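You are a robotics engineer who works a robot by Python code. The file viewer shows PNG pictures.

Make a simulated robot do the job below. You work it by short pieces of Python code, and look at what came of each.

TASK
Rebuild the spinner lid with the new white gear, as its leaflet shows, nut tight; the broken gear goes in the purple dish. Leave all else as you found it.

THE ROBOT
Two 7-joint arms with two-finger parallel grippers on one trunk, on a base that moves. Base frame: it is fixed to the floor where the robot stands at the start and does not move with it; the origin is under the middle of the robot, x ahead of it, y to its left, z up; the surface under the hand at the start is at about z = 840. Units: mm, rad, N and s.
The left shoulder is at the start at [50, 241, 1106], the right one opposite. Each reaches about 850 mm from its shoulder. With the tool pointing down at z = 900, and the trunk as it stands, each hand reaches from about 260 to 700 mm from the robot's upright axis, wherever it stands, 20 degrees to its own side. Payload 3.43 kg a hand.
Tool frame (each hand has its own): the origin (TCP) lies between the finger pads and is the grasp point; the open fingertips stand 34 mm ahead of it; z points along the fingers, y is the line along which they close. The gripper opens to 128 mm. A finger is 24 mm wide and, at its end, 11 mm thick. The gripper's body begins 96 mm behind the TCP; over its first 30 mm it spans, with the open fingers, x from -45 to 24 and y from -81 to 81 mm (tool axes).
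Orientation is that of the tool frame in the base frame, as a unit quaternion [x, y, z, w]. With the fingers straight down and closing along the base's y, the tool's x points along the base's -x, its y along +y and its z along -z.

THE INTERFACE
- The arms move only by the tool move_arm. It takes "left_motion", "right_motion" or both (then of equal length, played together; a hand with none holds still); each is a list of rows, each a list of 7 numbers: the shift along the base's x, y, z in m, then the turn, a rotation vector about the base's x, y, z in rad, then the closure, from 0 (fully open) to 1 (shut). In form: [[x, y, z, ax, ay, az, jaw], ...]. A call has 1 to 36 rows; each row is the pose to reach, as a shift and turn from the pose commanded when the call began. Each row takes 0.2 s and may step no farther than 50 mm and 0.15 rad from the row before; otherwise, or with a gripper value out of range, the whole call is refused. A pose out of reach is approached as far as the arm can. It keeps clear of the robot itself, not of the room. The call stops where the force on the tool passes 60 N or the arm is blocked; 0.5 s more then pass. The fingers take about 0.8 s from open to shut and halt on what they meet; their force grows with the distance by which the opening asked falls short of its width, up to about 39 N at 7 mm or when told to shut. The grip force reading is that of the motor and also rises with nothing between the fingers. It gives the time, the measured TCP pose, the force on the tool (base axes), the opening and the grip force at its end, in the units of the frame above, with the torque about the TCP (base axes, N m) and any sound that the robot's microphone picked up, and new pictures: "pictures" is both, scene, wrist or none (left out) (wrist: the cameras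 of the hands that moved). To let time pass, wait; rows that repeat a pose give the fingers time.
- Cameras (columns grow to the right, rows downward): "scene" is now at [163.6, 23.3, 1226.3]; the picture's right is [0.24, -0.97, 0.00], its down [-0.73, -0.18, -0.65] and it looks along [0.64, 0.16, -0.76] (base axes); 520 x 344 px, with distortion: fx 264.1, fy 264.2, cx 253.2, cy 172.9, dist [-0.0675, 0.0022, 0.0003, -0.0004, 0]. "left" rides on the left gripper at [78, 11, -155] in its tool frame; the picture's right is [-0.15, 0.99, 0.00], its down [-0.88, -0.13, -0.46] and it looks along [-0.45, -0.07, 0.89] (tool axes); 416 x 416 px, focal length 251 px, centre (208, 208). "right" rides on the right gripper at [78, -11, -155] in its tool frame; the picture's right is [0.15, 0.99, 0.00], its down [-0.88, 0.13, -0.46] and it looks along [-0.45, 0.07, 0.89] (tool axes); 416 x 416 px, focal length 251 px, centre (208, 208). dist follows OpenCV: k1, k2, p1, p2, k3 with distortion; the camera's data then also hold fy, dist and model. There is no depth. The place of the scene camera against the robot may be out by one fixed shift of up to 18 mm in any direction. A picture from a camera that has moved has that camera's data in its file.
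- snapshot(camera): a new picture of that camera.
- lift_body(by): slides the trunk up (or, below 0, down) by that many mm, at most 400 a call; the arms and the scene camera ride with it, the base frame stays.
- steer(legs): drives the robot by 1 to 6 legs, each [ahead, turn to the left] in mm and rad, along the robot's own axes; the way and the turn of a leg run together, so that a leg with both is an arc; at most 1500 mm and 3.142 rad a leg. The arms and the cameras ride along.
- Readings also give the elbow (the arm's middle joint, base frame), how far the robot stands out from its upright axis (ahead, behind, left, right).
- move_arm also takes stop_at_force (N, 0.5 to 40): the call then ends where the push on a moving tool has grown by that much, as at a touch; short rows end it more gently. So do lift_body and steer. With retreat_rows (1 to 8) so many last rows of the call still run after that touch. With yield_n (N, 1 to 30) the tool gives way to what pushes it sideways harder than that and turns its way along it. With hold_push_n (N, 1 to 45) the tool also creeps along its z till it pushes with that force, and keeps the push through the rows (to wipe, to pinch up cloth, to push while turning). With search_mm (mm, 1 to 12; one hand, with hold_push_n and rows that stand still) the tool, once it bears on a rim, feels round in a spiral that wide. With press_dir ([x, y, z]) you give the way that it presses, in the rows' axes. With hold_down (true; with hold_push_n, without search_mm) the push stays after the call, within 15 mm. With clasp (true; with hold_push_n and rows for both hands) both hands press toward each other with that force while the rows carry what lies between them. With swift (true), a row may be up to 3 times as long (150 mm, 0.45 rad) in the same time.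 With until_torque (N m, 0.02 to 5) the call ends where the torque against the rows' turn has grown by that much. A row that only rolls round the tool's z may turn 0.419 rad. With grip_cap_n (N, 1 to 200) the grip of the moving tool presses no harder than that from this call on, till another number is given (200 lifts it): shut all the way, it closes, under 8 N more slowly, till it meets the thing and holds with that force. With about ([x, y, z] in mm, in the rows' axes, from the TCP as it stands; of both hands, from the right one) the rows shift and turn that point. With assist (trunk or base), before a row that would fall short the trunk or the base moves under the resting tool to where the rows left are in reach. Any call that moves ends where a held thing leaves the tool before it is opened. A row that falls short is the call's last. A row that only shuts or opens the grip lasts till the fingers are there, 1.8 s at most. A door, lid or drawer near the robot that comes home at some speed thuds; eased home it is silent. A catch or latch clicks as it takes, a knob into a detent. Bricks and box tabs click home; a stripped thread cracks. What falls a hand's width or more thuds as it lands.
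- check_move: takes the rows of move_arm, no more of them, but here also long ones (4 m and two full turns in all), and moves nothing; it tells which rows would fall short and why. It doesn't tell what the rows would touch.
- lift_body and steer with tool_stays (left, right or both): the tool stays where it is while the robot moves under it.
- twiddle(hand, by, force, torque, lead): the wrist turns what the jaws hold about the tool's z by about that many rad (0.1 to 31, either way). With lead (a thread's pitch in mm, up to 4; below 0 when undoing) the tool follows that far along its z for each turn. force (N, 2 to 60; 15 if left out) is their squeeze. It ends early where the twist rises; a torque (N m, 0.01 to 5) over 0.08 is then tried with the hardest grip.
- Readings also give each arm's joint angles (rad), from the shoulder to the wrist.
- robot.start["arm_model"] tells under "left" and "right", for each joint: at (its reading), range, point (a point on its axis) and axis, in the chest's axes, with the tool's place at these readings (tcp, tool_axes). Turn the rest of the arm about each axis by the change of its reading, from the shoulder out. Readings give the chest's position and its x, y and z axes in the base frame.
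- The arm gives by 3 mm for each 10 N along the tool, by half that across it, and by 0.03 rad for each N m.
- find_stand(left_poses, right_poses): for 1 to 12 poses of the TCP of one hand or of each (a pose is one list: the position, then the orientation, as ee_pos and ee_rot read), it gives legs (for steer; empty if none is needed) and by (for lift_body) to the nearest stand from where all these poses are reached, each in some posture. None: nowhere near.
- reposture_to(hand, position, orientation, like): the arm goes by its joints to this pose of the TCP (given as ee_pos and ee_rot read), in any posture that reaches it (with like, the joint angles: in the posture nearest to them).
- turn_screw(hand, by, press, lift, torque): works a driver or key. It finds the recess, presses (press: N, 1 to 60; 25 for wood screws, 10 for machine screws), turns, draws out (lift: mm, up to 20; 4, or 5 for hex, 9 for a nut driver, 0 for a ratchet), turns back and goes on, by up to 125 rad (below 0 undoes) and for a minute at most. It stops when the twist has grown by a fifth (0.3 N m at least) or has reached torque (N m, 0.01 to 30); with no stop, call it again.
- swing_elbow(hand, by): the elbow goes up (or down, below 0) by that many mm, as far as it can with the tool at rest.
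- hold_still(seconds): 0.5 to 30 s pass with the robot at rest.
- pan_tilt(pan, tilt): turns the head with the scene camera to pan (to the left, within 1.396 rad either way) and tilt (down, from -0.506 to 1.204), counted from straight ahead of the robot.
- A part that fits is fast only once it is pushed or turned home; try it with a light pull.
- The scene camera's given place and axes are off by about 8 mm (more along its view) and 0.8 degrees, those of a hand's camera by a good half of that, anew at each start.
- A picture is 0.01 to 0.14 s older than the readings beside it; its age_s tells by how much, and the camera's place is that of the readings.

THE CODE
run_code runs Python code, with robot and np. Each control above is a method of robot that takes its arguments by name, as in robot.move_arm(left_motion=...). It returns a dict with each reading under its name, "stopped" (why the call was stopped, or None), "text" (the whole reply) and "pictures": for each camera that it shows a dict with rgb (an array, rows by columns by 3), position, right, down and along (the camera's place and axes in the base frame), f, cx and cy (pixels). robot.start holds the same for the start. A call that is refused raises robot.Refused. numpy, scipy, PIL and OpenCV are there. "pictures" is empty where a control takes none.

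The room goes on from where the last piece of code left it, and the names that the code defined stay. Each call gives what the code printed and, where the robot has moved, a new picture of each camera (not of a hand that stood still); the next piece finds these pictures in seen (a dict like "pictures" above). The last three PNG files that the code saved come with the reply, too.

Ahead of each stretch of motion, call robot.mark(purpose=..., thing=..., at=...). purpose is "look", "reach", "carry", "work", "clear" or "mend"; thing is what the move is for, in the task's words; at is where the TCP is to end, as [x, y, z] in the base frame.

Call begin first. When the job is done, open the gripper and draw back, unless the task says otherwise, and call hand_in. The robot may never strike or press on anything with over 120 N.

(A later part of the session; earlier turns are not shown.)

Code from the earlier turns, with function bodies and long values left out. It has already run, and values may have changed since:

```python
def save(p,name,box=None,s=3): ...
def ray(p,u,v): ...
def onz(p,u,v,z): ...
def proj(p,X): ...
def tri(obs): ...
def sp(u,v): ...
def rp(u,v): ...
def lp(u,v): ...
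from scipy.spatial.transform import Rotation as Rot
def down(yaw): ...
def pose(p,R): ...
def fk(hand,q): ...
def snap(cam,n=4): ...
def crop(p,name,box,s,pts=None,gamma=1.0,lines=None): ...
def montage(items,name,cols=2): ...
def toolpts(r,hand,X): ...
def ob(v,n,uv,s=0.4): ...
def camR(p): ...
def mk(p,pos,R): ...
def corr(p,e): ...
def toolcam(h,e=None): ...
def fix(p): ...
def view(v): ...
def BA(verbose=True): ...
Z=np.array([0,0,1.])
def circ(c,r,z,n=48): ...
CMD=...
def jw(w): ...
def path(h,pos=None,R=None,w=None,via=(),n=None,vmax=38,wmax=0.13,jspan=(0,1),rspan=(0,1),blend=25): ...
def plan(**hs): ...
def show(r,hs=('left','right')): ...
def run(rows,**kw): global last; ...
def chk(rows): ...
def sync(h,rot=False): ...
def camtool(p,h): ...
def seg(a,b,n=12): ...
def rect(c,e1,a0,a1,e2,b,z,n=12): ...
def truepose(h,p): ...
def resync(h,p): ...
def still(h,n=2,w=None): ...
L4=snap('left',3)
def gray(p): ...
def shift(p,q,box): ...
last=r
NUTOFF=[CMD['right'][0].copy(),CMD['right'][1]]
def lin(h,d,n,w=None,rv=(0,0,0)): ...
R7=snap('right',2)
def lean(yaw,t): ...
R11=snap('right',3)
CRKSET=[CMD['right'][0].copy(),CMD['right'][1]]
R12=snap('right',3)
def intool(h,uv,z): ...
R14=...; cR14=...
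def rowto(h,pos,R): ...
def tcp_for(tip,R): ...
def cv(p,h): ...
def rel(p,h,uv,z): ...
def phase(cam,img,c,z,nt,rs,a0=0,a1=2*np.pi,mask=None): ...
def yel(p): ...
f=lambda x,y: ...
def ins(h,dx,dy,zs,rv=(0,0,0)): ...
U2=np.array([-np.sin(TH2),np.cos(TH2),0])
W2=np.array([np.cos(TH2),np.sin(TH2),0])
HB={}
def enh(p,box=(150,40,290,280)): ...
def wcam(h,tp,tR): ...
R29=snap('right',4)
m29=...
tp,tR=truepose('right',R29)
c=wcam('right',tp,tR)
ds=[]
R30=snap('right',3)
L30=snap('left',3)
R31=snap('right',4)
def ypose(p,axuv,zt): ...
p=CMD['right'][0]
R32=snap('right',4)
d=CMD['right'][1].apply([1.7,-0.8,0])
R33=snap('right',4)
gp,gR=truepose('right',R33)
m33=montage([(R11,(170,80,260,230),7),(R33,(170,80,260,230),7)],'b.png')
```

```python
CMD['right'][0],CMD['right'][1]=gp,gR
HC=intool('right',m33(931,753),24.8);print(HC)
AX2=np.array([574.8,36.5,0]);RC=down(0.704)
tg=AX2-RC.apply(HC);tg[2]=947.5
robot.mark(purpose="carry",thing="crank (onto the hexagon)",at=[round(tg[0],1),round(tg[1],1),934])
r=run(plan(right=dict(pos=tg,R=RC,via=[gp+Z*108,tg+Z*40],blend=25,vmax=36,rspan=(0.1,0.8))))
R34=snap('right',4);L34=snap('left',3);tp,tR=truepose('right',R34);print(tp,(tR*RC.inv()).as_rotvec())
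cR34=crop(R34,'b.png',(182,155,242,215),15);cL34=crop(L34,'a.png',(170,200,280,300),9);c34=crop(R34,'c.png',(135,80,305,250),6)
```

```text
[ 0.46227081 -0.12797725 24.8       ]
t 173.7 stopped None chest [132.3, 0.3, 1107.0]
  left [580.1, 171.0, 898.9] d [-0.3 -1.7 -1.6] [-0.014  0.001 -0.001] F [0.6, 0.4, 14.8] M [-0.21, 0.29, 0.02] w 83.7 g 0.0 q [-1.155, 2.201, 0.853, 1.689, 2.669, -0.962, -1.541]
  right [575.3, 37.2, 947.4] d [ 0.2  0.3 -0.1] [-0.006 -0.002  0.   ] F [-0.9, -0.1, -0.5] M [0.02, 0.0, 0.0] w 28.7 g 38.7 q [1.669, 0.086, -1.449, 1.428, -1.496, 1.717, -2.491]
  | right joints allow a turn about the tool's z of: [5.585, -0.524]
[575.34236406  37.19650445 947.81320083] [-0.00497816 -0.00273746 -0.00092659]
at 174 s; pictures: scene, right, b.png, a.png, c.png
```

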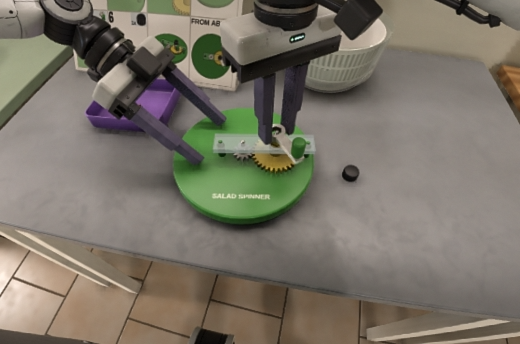

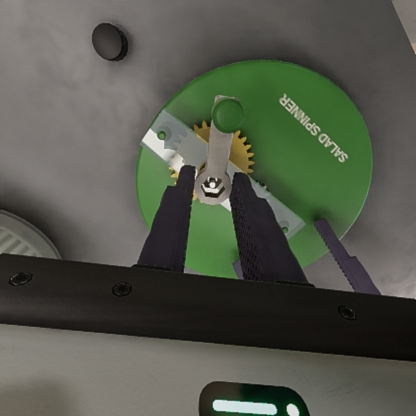

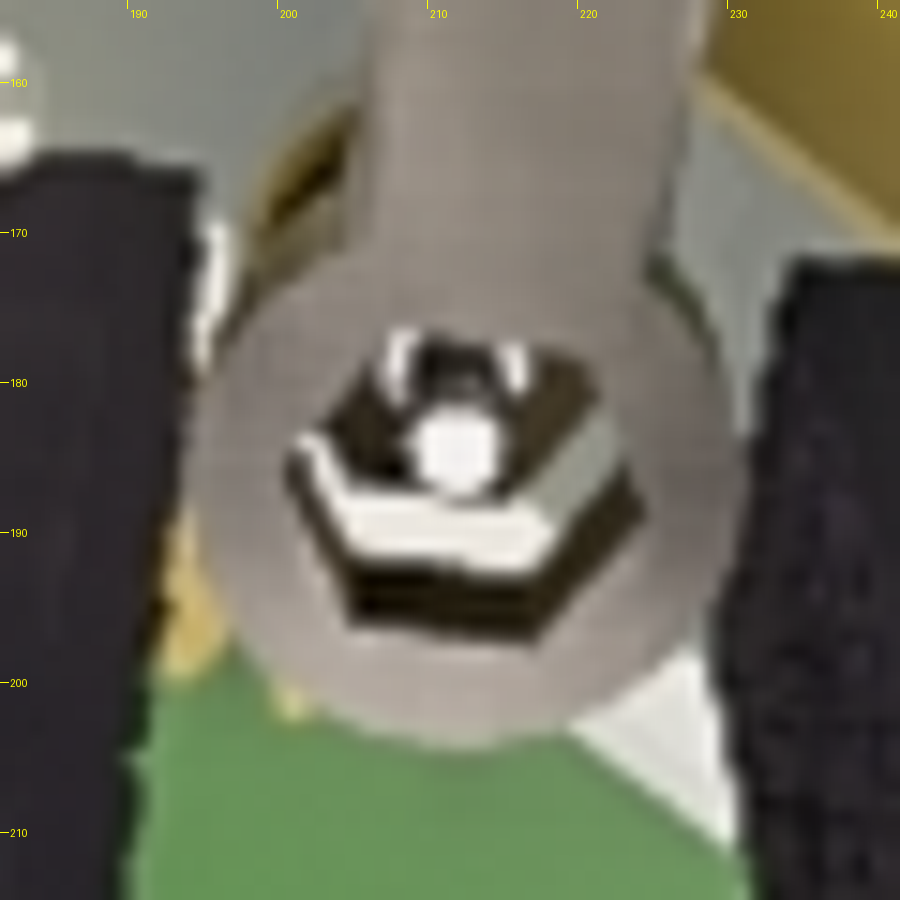

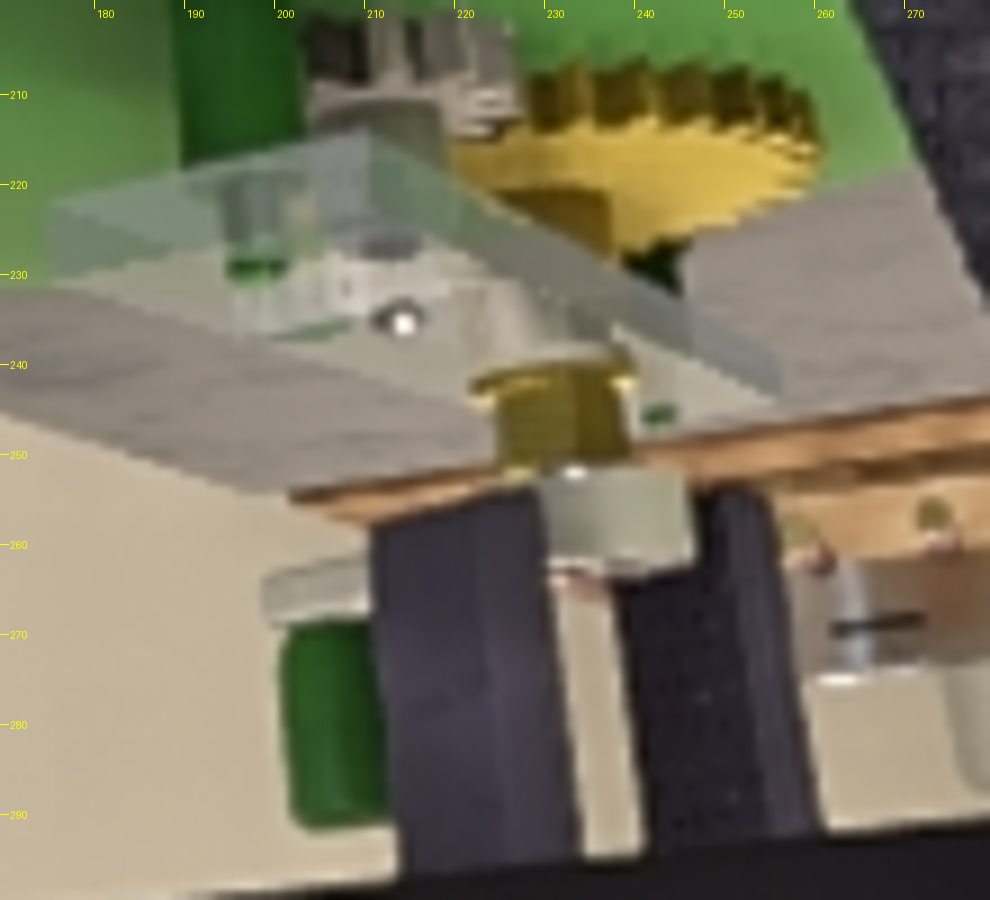

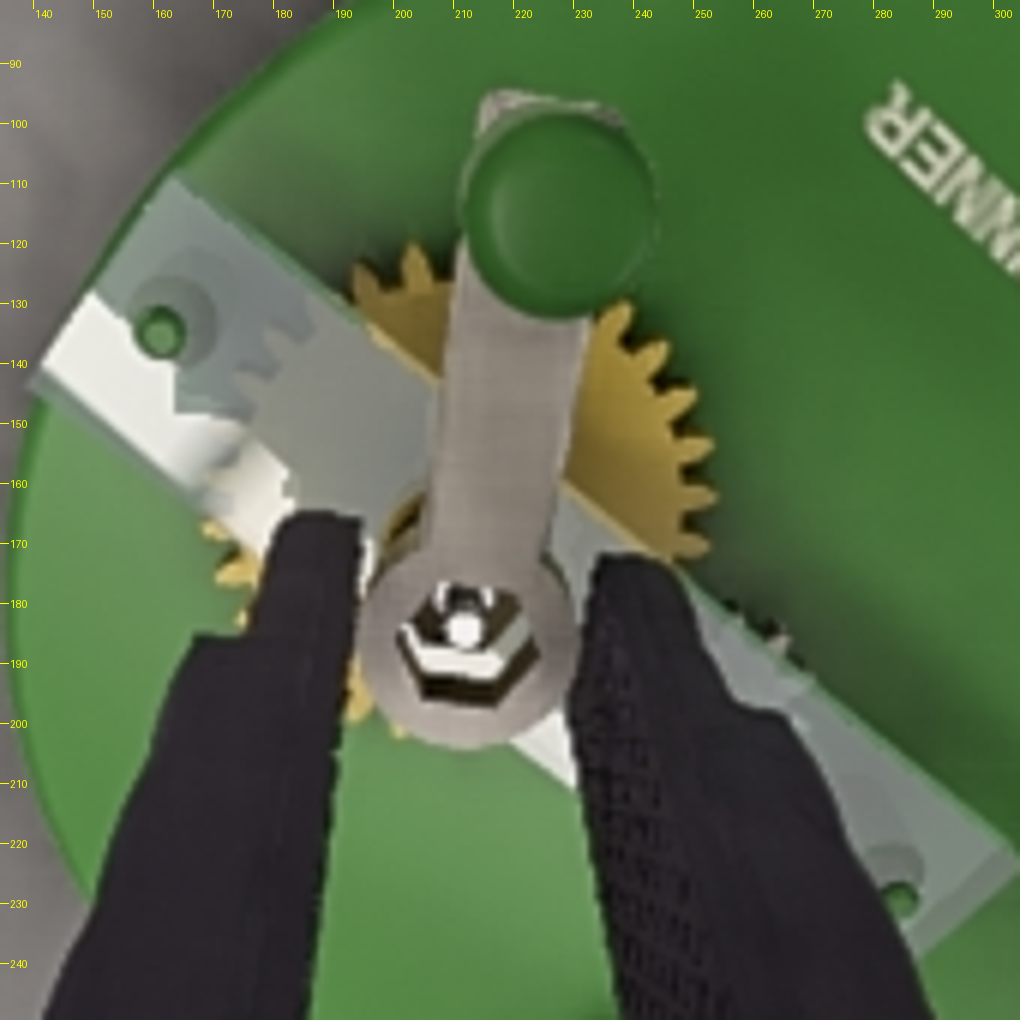

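```python
c=wcam('right',tp,tR)
HC=intool('right',cR34(465,488),24.8);hb=tp+tR.apply(HC+[0,0,11])
ds=[onz(c,*cR34(457,452),921)-hb,onz(c,*cR34(457,364),909)-hb]
for d in ds: print(tR.inv().apply(d*[1,1,0]).round(2))
# corners of the yellow hexagon against those of the hole's lower edge
for a_,b_ in [((349,489),(360,556)),((517,499),(536,571)),((606,400),(630,460))]:
    print(tR.inv().apply((onz(c,*cR34(*a_),908.3)-onz(c,*cR34(*b_),hb[2]))*[1,1,0]).round(2))
```

```text
[ 1.03 -0.48  0.  ]
[ 1.21 -0.35  0.  ]
[ 2.2  -0.96  0.01]
[ 2.44 -1.33  0.01]
[ 1.74 -1.41  0.01]
at 174 s; pictures: none, as the robot has not moved
```

```python
d=tR.apply([1.35,-0.7,0])
robot.mark(purpose="work",thing="crank (press it onto the hexagon)",at=[574.6,35.6,933.5])
r=run(ins('right',d[0],d[1],[0.3,1.5,3,4.5,6,8,10,12,13.5,15,16]),stop_at_force=7)
R35=snap('right',3);L35=snap('left',3);tp,tR=truepose('right',R35);print(tp)
cR35=crop(R35,'b.png',(182,155,242,215),15);cL35=crop(L35,'a.png',(170,200,280,300),9)
```

```text
t 176.7 stopped stopped in row 11 (right hand): the force on the tool changed by as much as was asked; the commanded pose now lies on the row's line, as far along as the tool got chest [132.1, 0.3, 1106.9]
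  left [580.0, 170.9, 898.9] d [-0.4 -1.8 -1.6] [-0.014  0.001 -0.001] F [1.0, -0.2, 14.1] M [-0.17, 0.25, 0.0] w 83.7 g 0.1 q [-1.155, 2.201, 0.853, 1.689, 2.669, -0.962, -1.541]
  right [573.9, 35.2, 936.7] d [-0.6 -0.3  5.2] [-0.006 -0.     0.   ] F [-0.4, 0.6, 1.6] M [0.0, 0.07, -0.01] w 28.7 g 39.2 q [1.649, 0.093, -1.463, 1.442, -1.511, 1.7, -2.485]
  | right joints allow a turn about the tool's z of: [5.934, -0.524]
  | stopped in row 11 (right hand): the force on the tool changed by as much as was asked; the commanded pose now lies on the row's line, as far along as the tool got
[573.89742402  35.95638104 935.95327481]
at 177 s; pictures: scene, right, b.png, a.png
```

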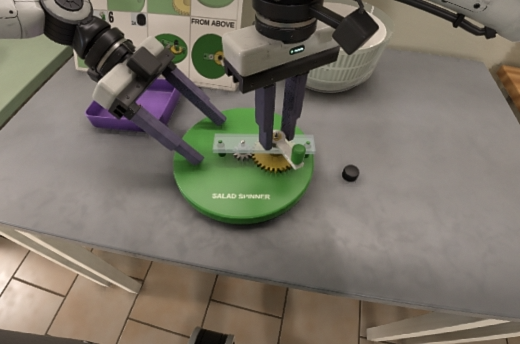

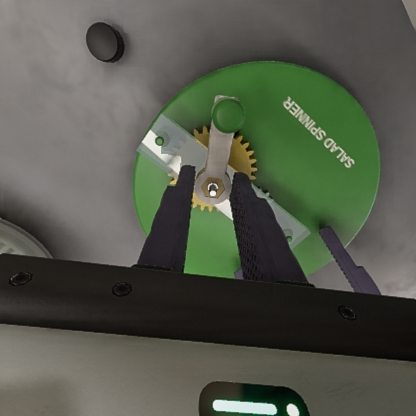

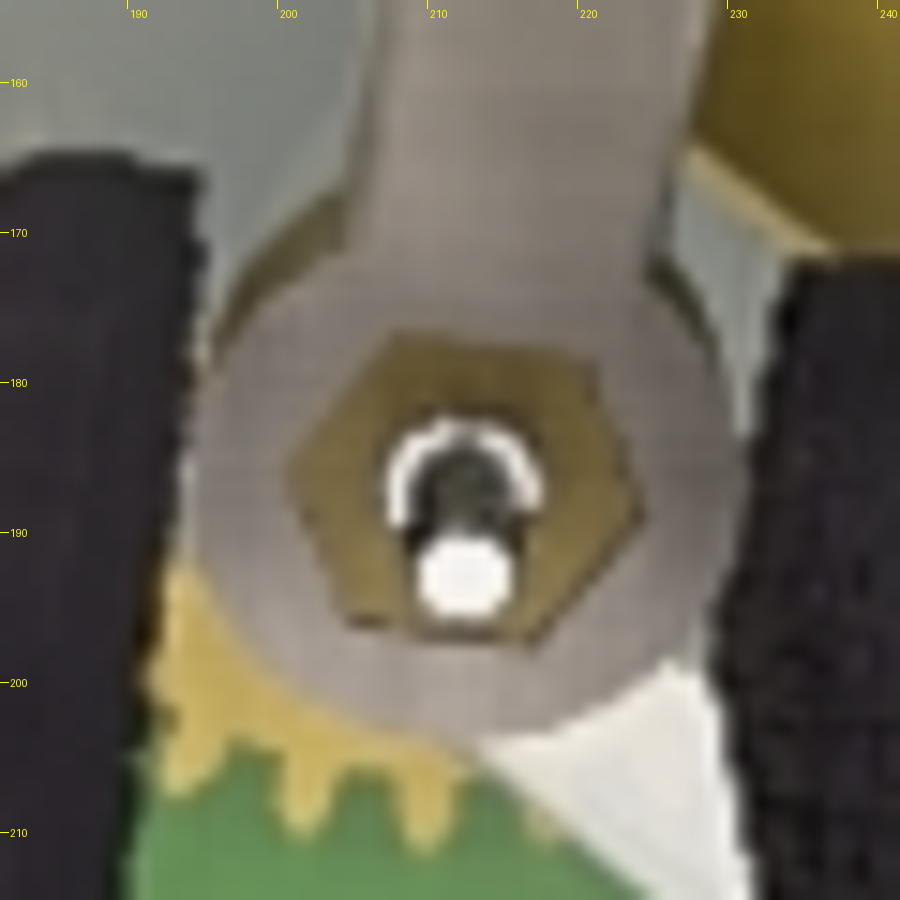

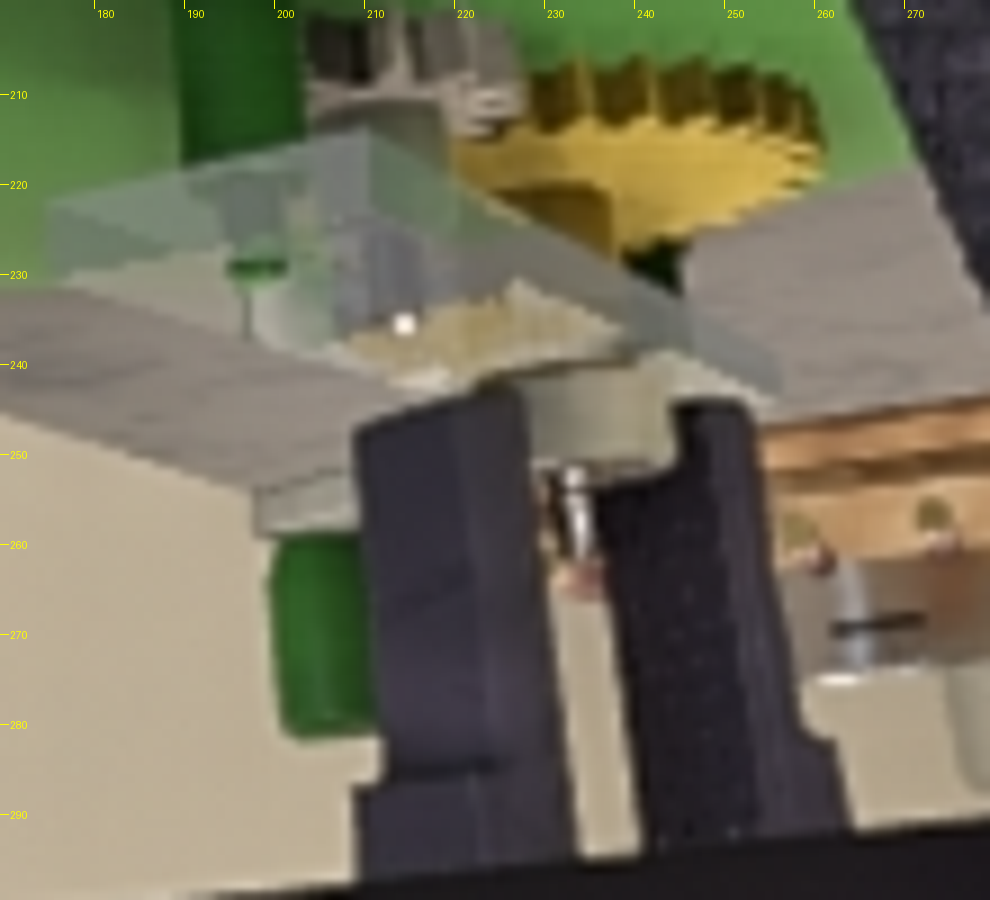

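```python
CMD['right'][0]=tp.copy();CRK1=[tp.copy(),tR]
robot.mark(purpose="clear",thing="crank",at=[574,35.6,990])
r=run(still('right',1,w=42))
R36=snap('right',3);L36=snap('left',3)
robot.mark(purpose="reach",thing="nut",at=[575,-95.5,877.5])
p=CMD['right'][0];tg=np.array([575.3,-95.7,877.8])
r=run(plan(right=dict(pos=tg,R=down(0.3),w=40,via=[p+Z*55,tg+Z*105],blend=30,vmax=34,rspan=(0.2,0.85))))
R37=snap('right',4);L37=snap('left',4);S11=snap('scene',4);gp,gR=truepose('right',R37);print(gp,(gR*down(0.3).inv()).as_rotvec())
m37=montage([(R7,(182,155,242,215),10,None,0.7),(R37,(182,155,242,215),10,None,0.7)],'b.png');cL37=crop(L37,'a.png',(170,200,280,300),9)
```

```text
t 177.4 stopped None chest [132.2, 0.3, 1106.9]
  left [580.0, 170.9, 898.9] d [-0.4 -1.8 -1.6] [-0.014  0.001 -0.001] F [-1.2, 0.0, 14.5] M [-0.17, 0.23, -0.02] w 83.8 g 0.3 q [-1.155, 2.201, 0.853, 1.689, 2.669, -0.962, -1.541]
  right [574.8, 36.5, 934.7] d [ 0.9  0.5 -1.3] [-0.005 -0.004  0.   ] F [0.1, 0.3, -1.0] M [-0.01, 0.01, 0.03] w 41.7 g 0.1 q [1.648, 0.093, -1.464, 1.443, -1.513, 1.698, -2.485]
  | left_mean force: [-0.27, 0.13, 14.9]
  | right_mean force: [-0.25, -0.12, 0.69]
  | right joints allow a turn about the tool's z of: [5.934, -0.524]
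t 180.2 stopped None chest [132.2, 0.3, 1107.5]
  left [580.0, 171.0, 898.9] d [-0.4 -1.7 -1.6] [-0.014  0.001 -0.001] F [-1.1, 0.0, 13.8] M [-0.17, 0.29, -0.01] w 83.8 g 0.1 q [-1.155, 2.201, 0.853, 1.689, 2.669, -0.962, -1.541]
  right [575.8, -95.1, 877.0] d [ 0.5  0.6 -0.8] [ 0.    -0.002 -0.001] F [0.4, -0.3, -0.6] M [-0.01, -0.01, -0.01] w 38.9 g 0.1 q [1.581, 0.508, -1.567, 1.763, -1.562, 1.58, -2.183]
  | right joints allow a turn about the tool's z of: [5.236, -0.698]
[576.76539162 -94.85765052 877.25092476] [ 0.00001132 -0.0024637  -0.00208721]
at 180 s; pictures: scene, right, b.png, a.png
```

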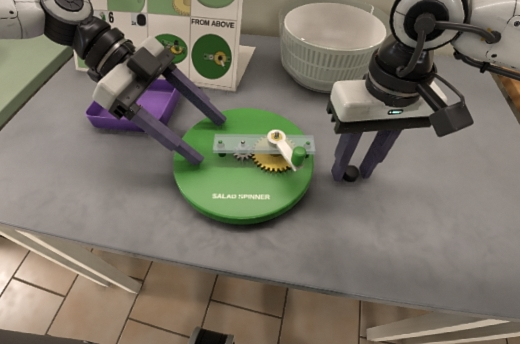

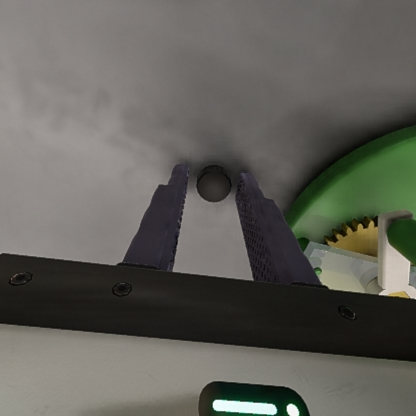

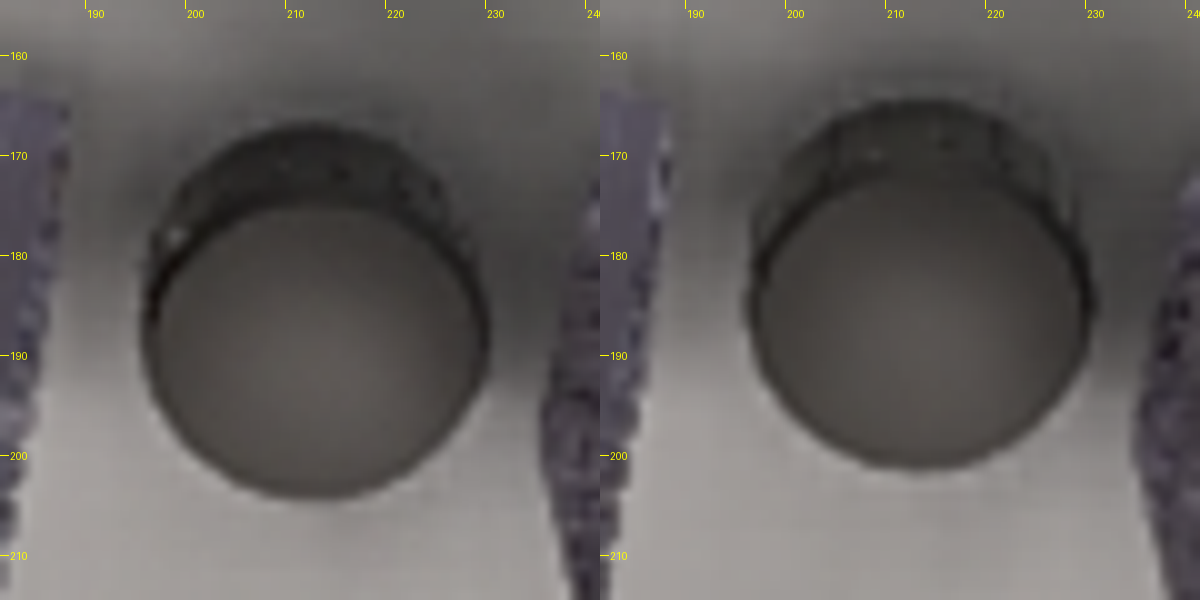

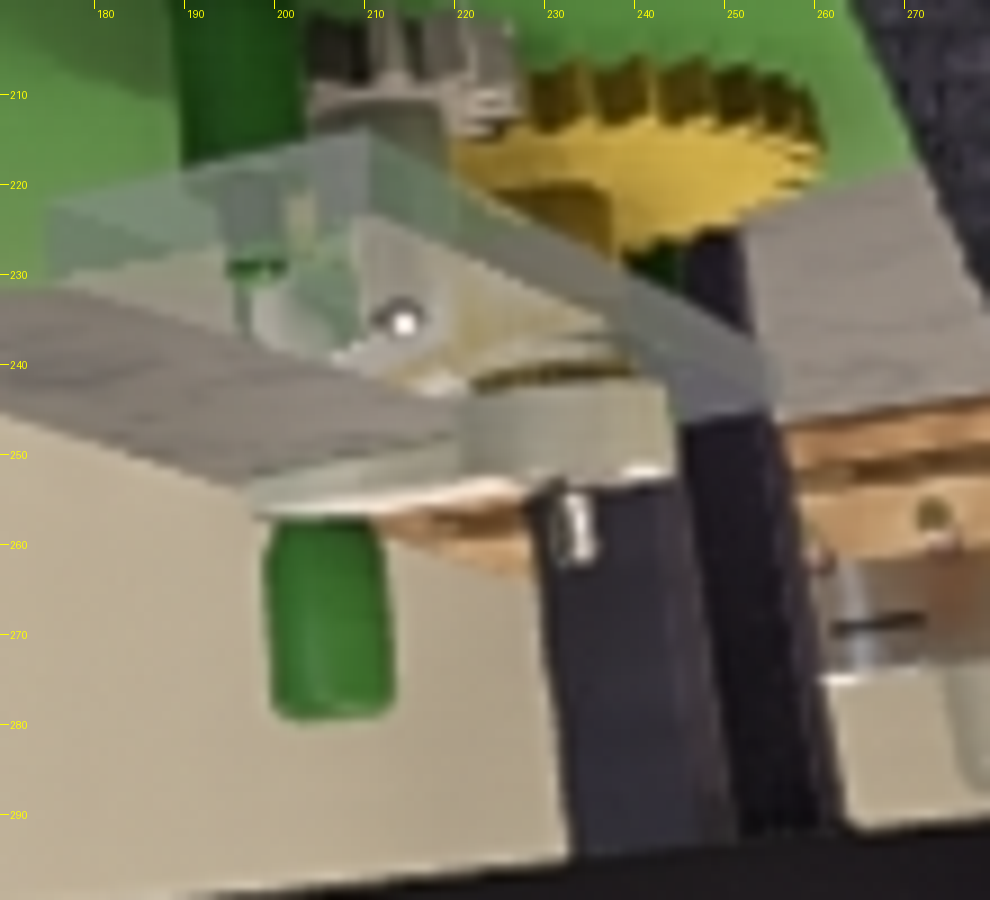

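```python
nt=intool('right',m37(920,321),877.1-855.5);print(nt,intool('right',m37(315,350),874.5-855.5))
d=gR.apply([nt[0],nt[1],0])
r=run({'right':np.array([[*(d/1000),0,0,0,jw(33)],[*(d/1000),0,0,0,1]])})
R38=snap('right',4);gp,gR=truepose('right',R38);print(gp,(gR*down(0.3).inv()).as_rotvec())
s=shift(R37,R38,(201,160,226,206))[0];uv=np.array(m37(920,321))+s;NT=intool('right',uv,gp[2]-855.5);print(s,NT)
assert 22<last['right_gripper_width']<27
CMD['right'][0],CMD['right'][1]=gp,gR
NB=gp[2]-839.6
RN=down(0.5);AX2=np.array([574.3,35.8,0])
tg=AX2-RN.apply([NT[0],NT[1],0]);tg[2]=922+NB+3
robot.mark(purpose="carry",thing="nut (onto the stud)",at=[round(tg[0],1),round(tg[1],1),951])
r=run(plan(right=dict(pos=tg,R=RN,via=[gp+Z*112,tg+Z*28],blend=25,vmax=34,rspan=(0.1,0.8))))
R39=snap('right',4);L39=snap('left',4);S12=snap('scene',4);tp,tR=truepose('right',R39);print(tp,(tR*RN.inv()).as_rotvec())
cL39=crop(L39,'a.png',(190,225,280,295),12);c39=crop(R39,'c.png',(135,80,305,250),6);cS12=crop(S12,'b.png',(240,100,320,170),12)
```

```text
[ 2.2441584   0.26443508 21.6       ] [ 1.00836227  0.03302197 19.        ]
t 180.9 stopped None chest [132.2, 0.3, 1107.5]
  left [580.0, 171.0, 898.9] d [-0.4 -1.7 -1.6] [-0.014  0.001 -0.001] F [-0.2, -0.4, 14.7] M [-0.18, 0.21, -0.02] w 83.8 g 0.1 q [-1.155, 2.201, 0.853, 1.689, 2.669, -0.962, -1.541]
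  right [573.2, -95.3, 876.5] d [ 0.1  0.8 -1.3] [ 0.001 -0.004 -0.001] F [-0.5, 0.4, 0.6] M [0.03, -0.01, 0.01] w 24.0 g 38.7 q [1.581, 0.511, -1.567, 1.773, -1.562, 1.58, -2.18]
  | right joints allow a turn about the tool's z of: [5.236, -0.698]
[573.76519823 -95.48266821 877.05269528] [-0.00028171 -0.00437941 -0.00078016]
[-0.84  0.69] [ 1.63516766 -0.26193319 21.55269528]
t 183.5 stopped None chest [132.3, 0.2, 1107.2]
  left [580.1, 170.9, 898.9] d [-0.3 -1.8 -1.6] [-0.014  0.001 -0.001] F [0.6, -0.5, 13.3] M [-0.18, 0.26, -0.01] w 83.8 g 0.0 q [-1.155, 2.201, 0.852, 1.689, 2.667, -0.962, -1.541]
  right [575.0, 35.6, 963.0] d [-0.6 -1.2  0.5] [-0.004  0.007  0.001] F [-0.8, 0.4, -0.5] M [0.01, -0.01, 0.01] w 23.8 g 38.6 q [1.733, 0.087, -1.487, 1.41, -1.419, 1.7, -2.302]
  | right joints allow a turn about the tool's z of: [5.76, -0.698]
[575.15244593  35.97167953 962.91763894] [-0.0028274   0.00588056  0.00027381]
at 183 s; pictures: scene, right, a.png, c.png, b.png
```

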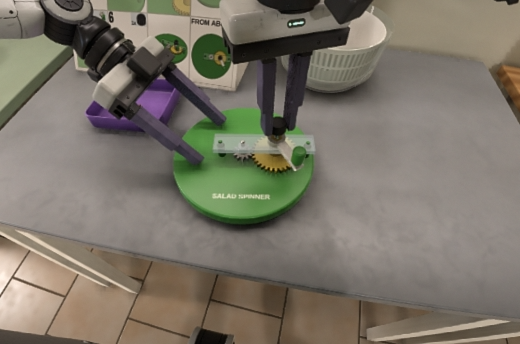

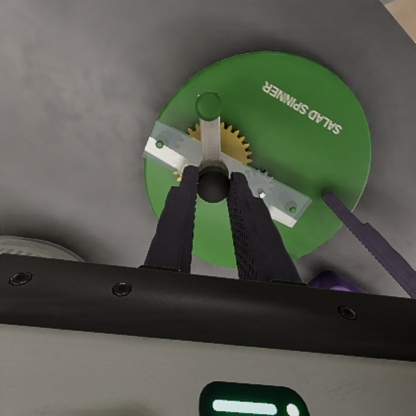

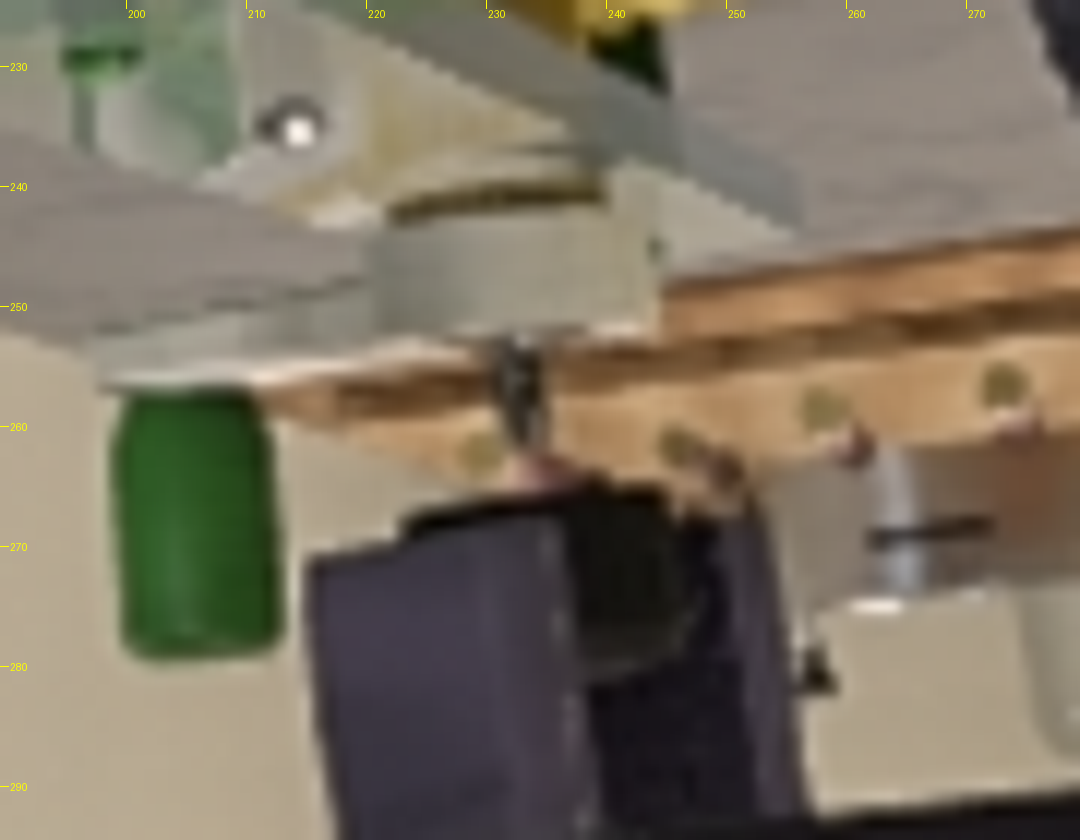

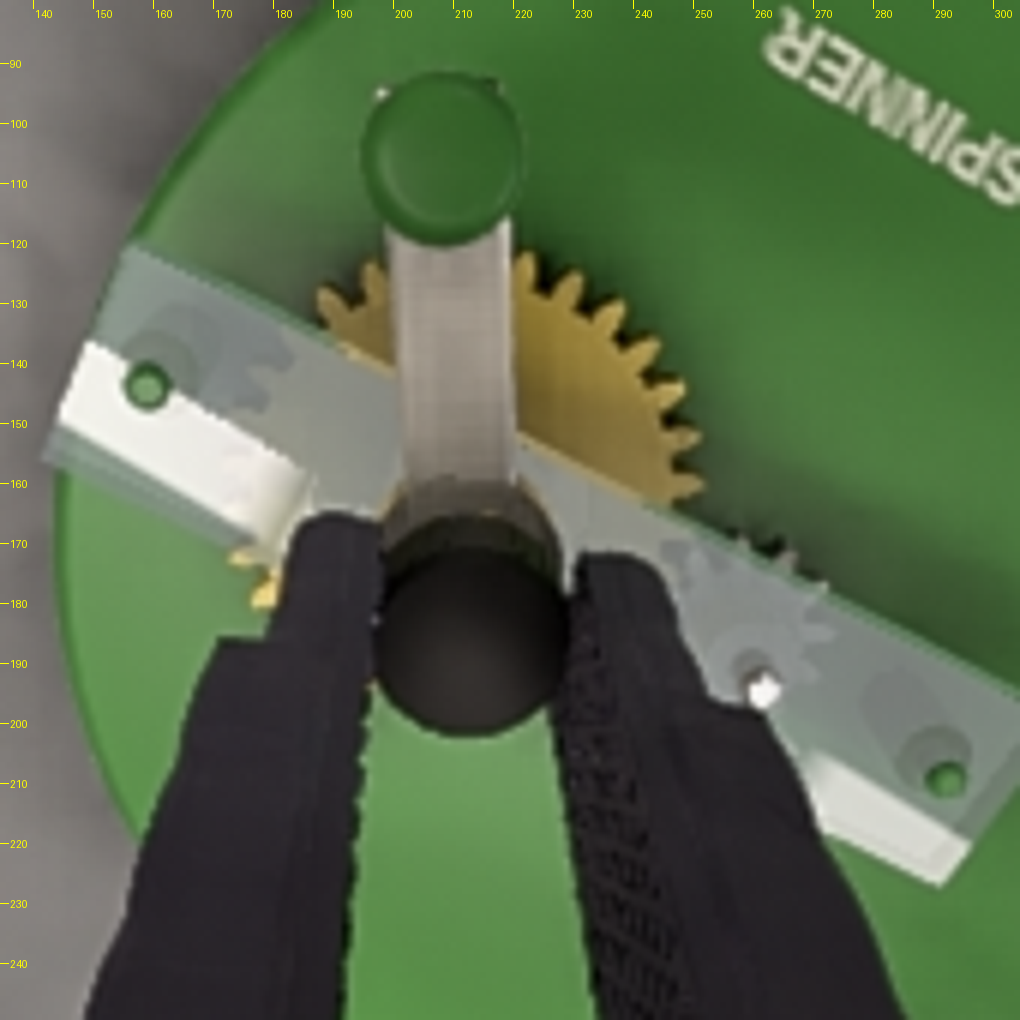

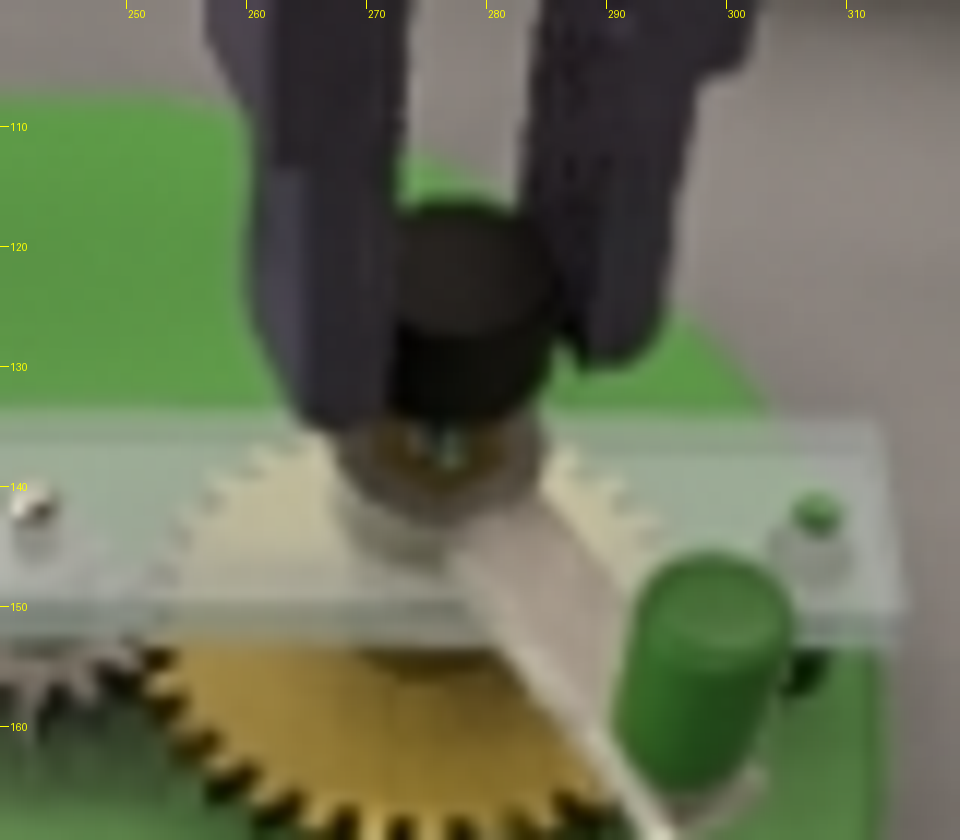

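```python
c=wcam('right',tp,tR)
pr=onz(c,*c39(147,388),898.3);pp=onz(c,*c39(764,691),898.3);pl=onz(c,*c39(946,782),898.3)
ax=pp+(pr-pp)*52.4/102.9;print(pr,pp,pl,ax,np.linalg.norm(pr-pp),np.linalg.norm(pr-pl))
nb=tp+tR.apply(intool('right',c39(470,642),21.5)+[0,0,16]);print('nut',nb,ax-nb)
cl=cv(L39,'left');print(proj(cl,[[*ax[:2],915],[*ax[:2],926],[*nb[:2],926]]),cL39(518,390),cL39(535,508))
d=(ax-nb)*0.8;assert np.linalg.norm(d[:2])<1.6
r=run(ins('right',d[0],d[1],[0.5,2,3.5,5,6.5,8,9.5,11,12.5,14,15]),stop_at_force=3)
R40=snap('right',3);L40=snap('left',3);tp,tR=truepose('right',R40);print(tp,tp[2]-NB)
cL40=crop(L40,'a.png',(190,225,280,295),12)
```

```text
[583.37043034 -13.75572053 898.3       ] [565.39243185  87.51634413 898.3       ] [559.57918189 121.63632854 898.3       ] [574.54740873  35.94534133 898.3       ] 102.85543015254149 137.4664702945708
nut [573.03615451  34.55696272 925.43328613] [  1.51125422   1.38837861 -27.13328613]
[[233.6137217  256.53696   ]
 [234.8621901  266.27970356]
 [233.73100456 266.50377645]] (232.66666666666666, 257.0) (234.08333333333334, 266.8333333333333)
Traceback (most recent call last):
  File "code53", line 7, in <module>
    d=(ax-nb)*0.8;assert np.linalg.norm(d[:2])<1.6
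                         ^^^^^^^^^^^^^^^^^^^^^^^^^
AssertionError
at 183 s; pictures: none, as the robot has not moved
```

```python
f5=lambda x,y:(130+x/6-.5,90+y/6-.5)
c5=wcam('right',*NUTOFF);pr5=onz(c5,*f5(196,276),898.3);pl5=onz(c5,*f5(921,813),898.3);ax5=pl5+(pr5-pl5)*87.8/138.3
nb5=NUTOFF[0]+NUTOFF[1].apply(intool('right',f5(499,591.7),19)+[0,0,16]);print('R5 bias',NUTOFF[1].inv().apply((ax5-nb5)*[1,1,0]),np.linalg.norm(pr5-pl5))
ax_=pl+(pr-pl)*87.8/138.3;print('now',tR.inv().apply((ax_-nb)*[1,1,0]),tR.inv().apply((ax-nb)*[1,1,0]))
m=montage([(L39,(215,245,255,285),14,None,0.5),(L37,(215,245,255,285),14,None,0.7),(L4,(203,238,243,278),14,None,0.5),(S12,(258,110,298,150),14,None,0.5)],'a.png')
```

```text
R5 bias [-0.9448305  -0.10579766  0.00759785] 137.0252817230774
now [-1.98492683  0.19757664 -0.01286731] [-1.99196793  0.49333974 -0.01281295]
at 183 s; pictures: a.png
```

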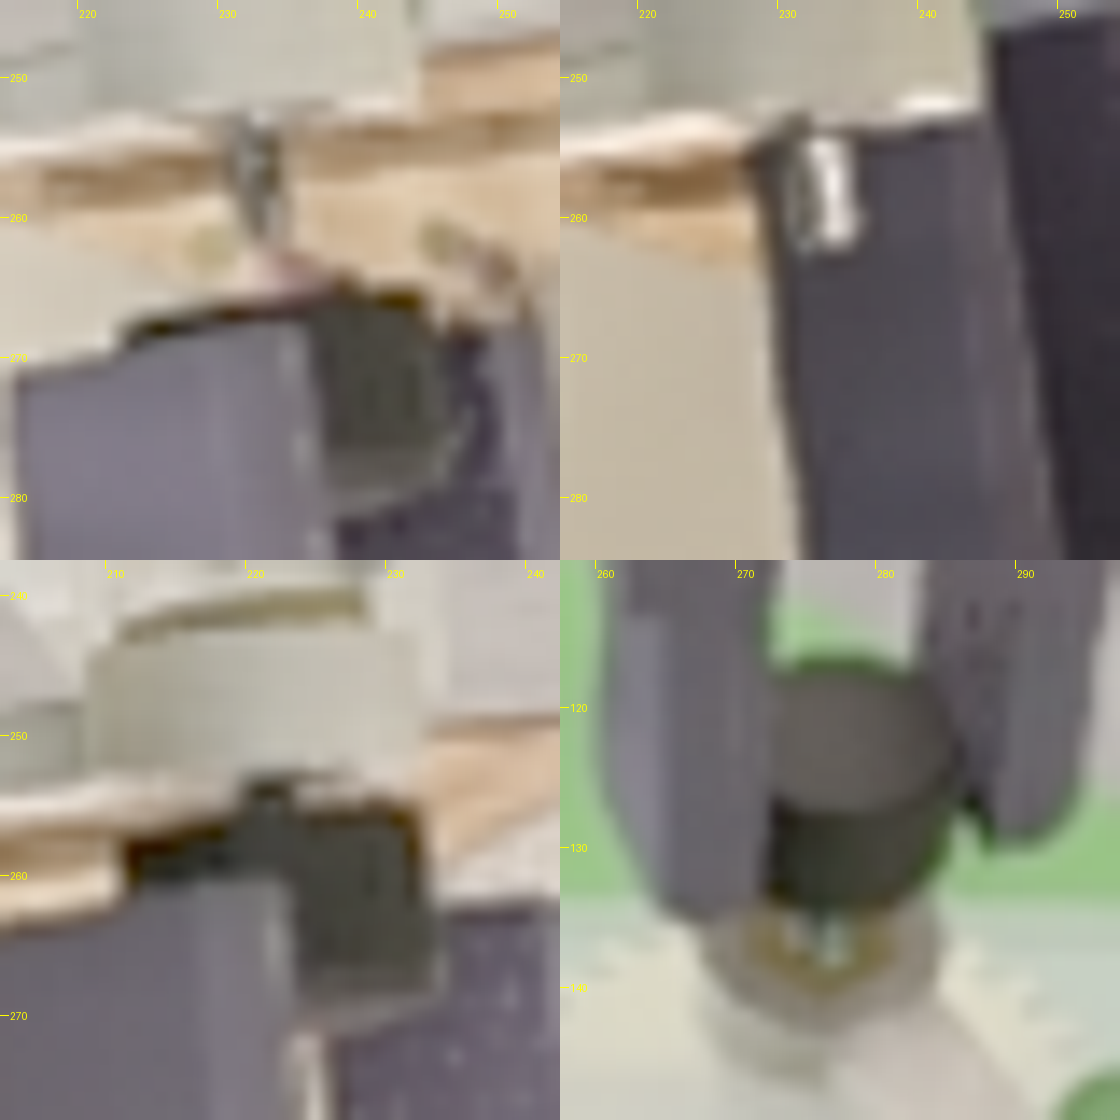

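```python
r=run(ins('right',0.35,0.65,[0.5,2,3.5,5,6.5,8,9.5,11,12.5,14,15]),stop_at_force=4)
R40=snap('right',3);L40=snap('left',3);tp,tR=truepose('right',R40);print(tp,tp[2]-NB)
cL40=crop(L40,'a.png',(190,225,280,295),12,gamma=0.7);c40=crop(R40,'c.png',(135,80,305,250),5)
```

```text
t 186.1 stopped stopped in row 11 (right hand): the force on the tool changed by as much as was asked; the commanded pose now lies on the row's line, as far along as the tool got chest [132.1, 0.3, 1107.1]
  left [580.0, 170.9, 898.9] d [-0.4 -1.8 -1.6] [-0.014  0.001 -0.001] F [0.3, -0.6, 14.1] M [-0.21, 0.24, 0.02] w 83.8 g 0.1 q [-1.155, 2.201, 0.853, 1.689, 2.669, -0.962, -1.541]
  right [576.3, 36.0, 951.1] d [ 0.3 -1.5  3.6] [-0.002  0.01  -0.001] F [-0.9, -0.8, 1.9] M [0.05, 0.07, -0.01] w 23.8 g 39.0 q [1.716, 0.089, -1.497, 1.412, -1.433, 1.682, -2.304]
  | right joints allow a turn about the tool's z of: [5.411, -0.698]
  | stopped in row 11 (right hand): the force on the tool changed by as much as was asked; the commanded pose now lies on the row's line, as far along as the tool got
[576.74812806  36.07625009 951.59219158] 914.1394963006181
at 186 s; pictures: scene, right, a.png, c.png
```

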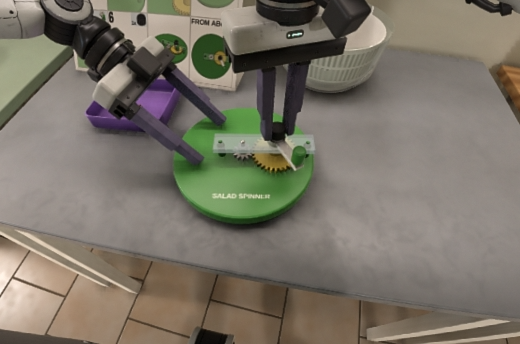

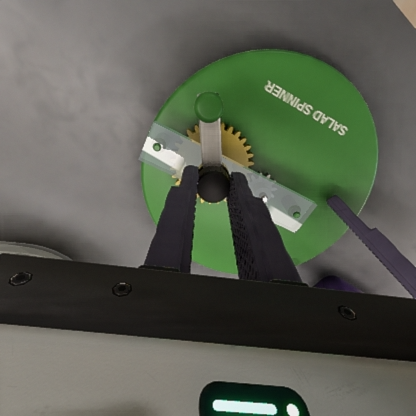

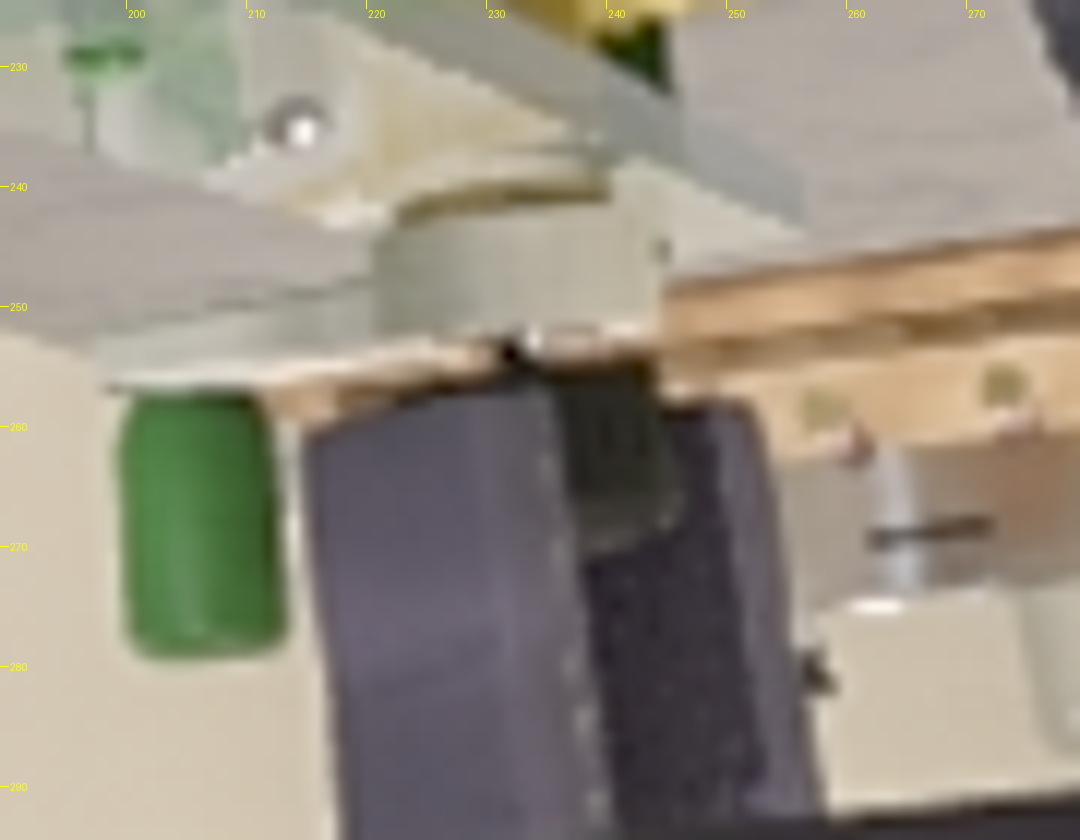

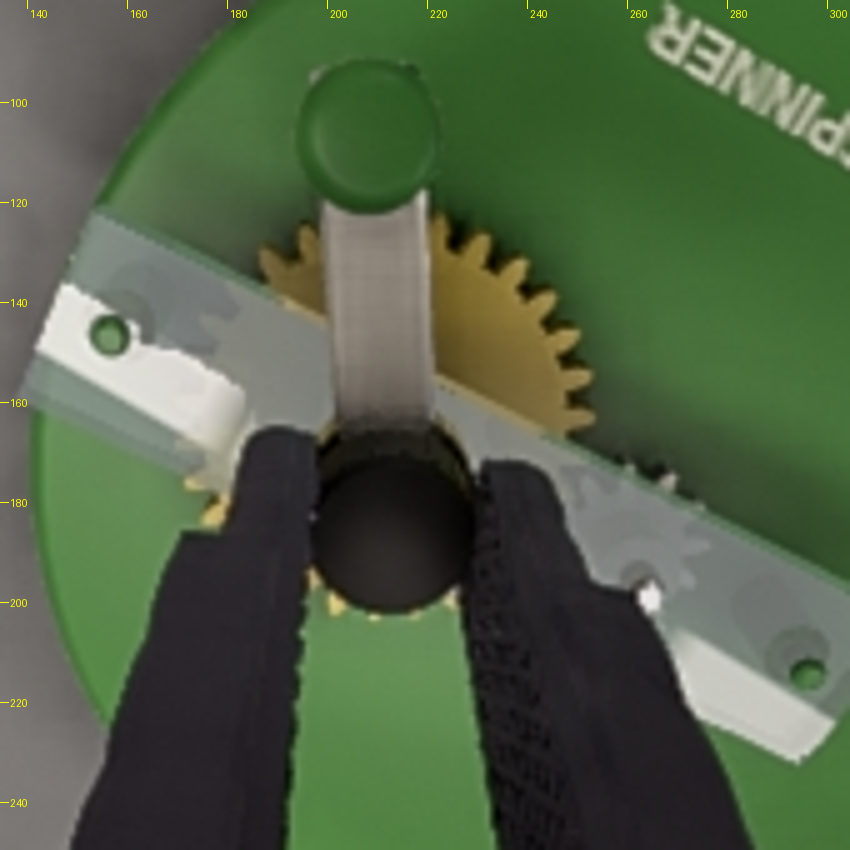

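```python
robot.mark(purpose="work",thing="nut (screw it tight)",at=[576,36,947.5])
r=robot.twiddle(hand='right',by=31,force=20,torque=0.4,lead=0.8);last=r
show(r)
R41=snap('right',3);L41=snap('left',4);tp,tR=truepose('right',R41);print(tp)
cL41=crop(L41,'a.png',(190,225,280,295),12,gamma=0.7);c41=crop(R41,'c.png',(135,80,305,250),5)
```

```text
t 255.5 stopped the twist at the wrist rose to the torque asked for chest [132.2, 0.3, 1107.2]
  left [579.8, 171.2, 898.9] d [-0.6 -1.5 -1.6] [-0.014  0.001 -0.001] F [0.5, -0.1, 14.7] M [-0.16, 0.26, 0.01] w 83.8 g 0.1 q [-1.155, 2.199, 0.853, 1.689, 2.667, -0.962, -1.539]
  right [575.1, 36.1, 949.0] d [-0.9 -1.4  1.5] [ 0.005 -0.009  2.475] F [-0.3, -0.1, -0.2] M [0.0, 0.01, 0.03] w 38.3 g 0.0 q [1.73, 0.101, -1.525, 1.435, -1.417, 1.648, 1.51]
  | left_mean force: [-0.12, 0.0, 14.76]
  | right_mean force: [-0.07, 0.32, 0.22]
  | fingers rolled: 26.808
  | strokes: 11
  | stopped: the twist at the wrist rose to the torque asked for
[574.45945166  35.98163829 948.54318169]
at 256 s; pictures: scene, right, a.png, c.png
```

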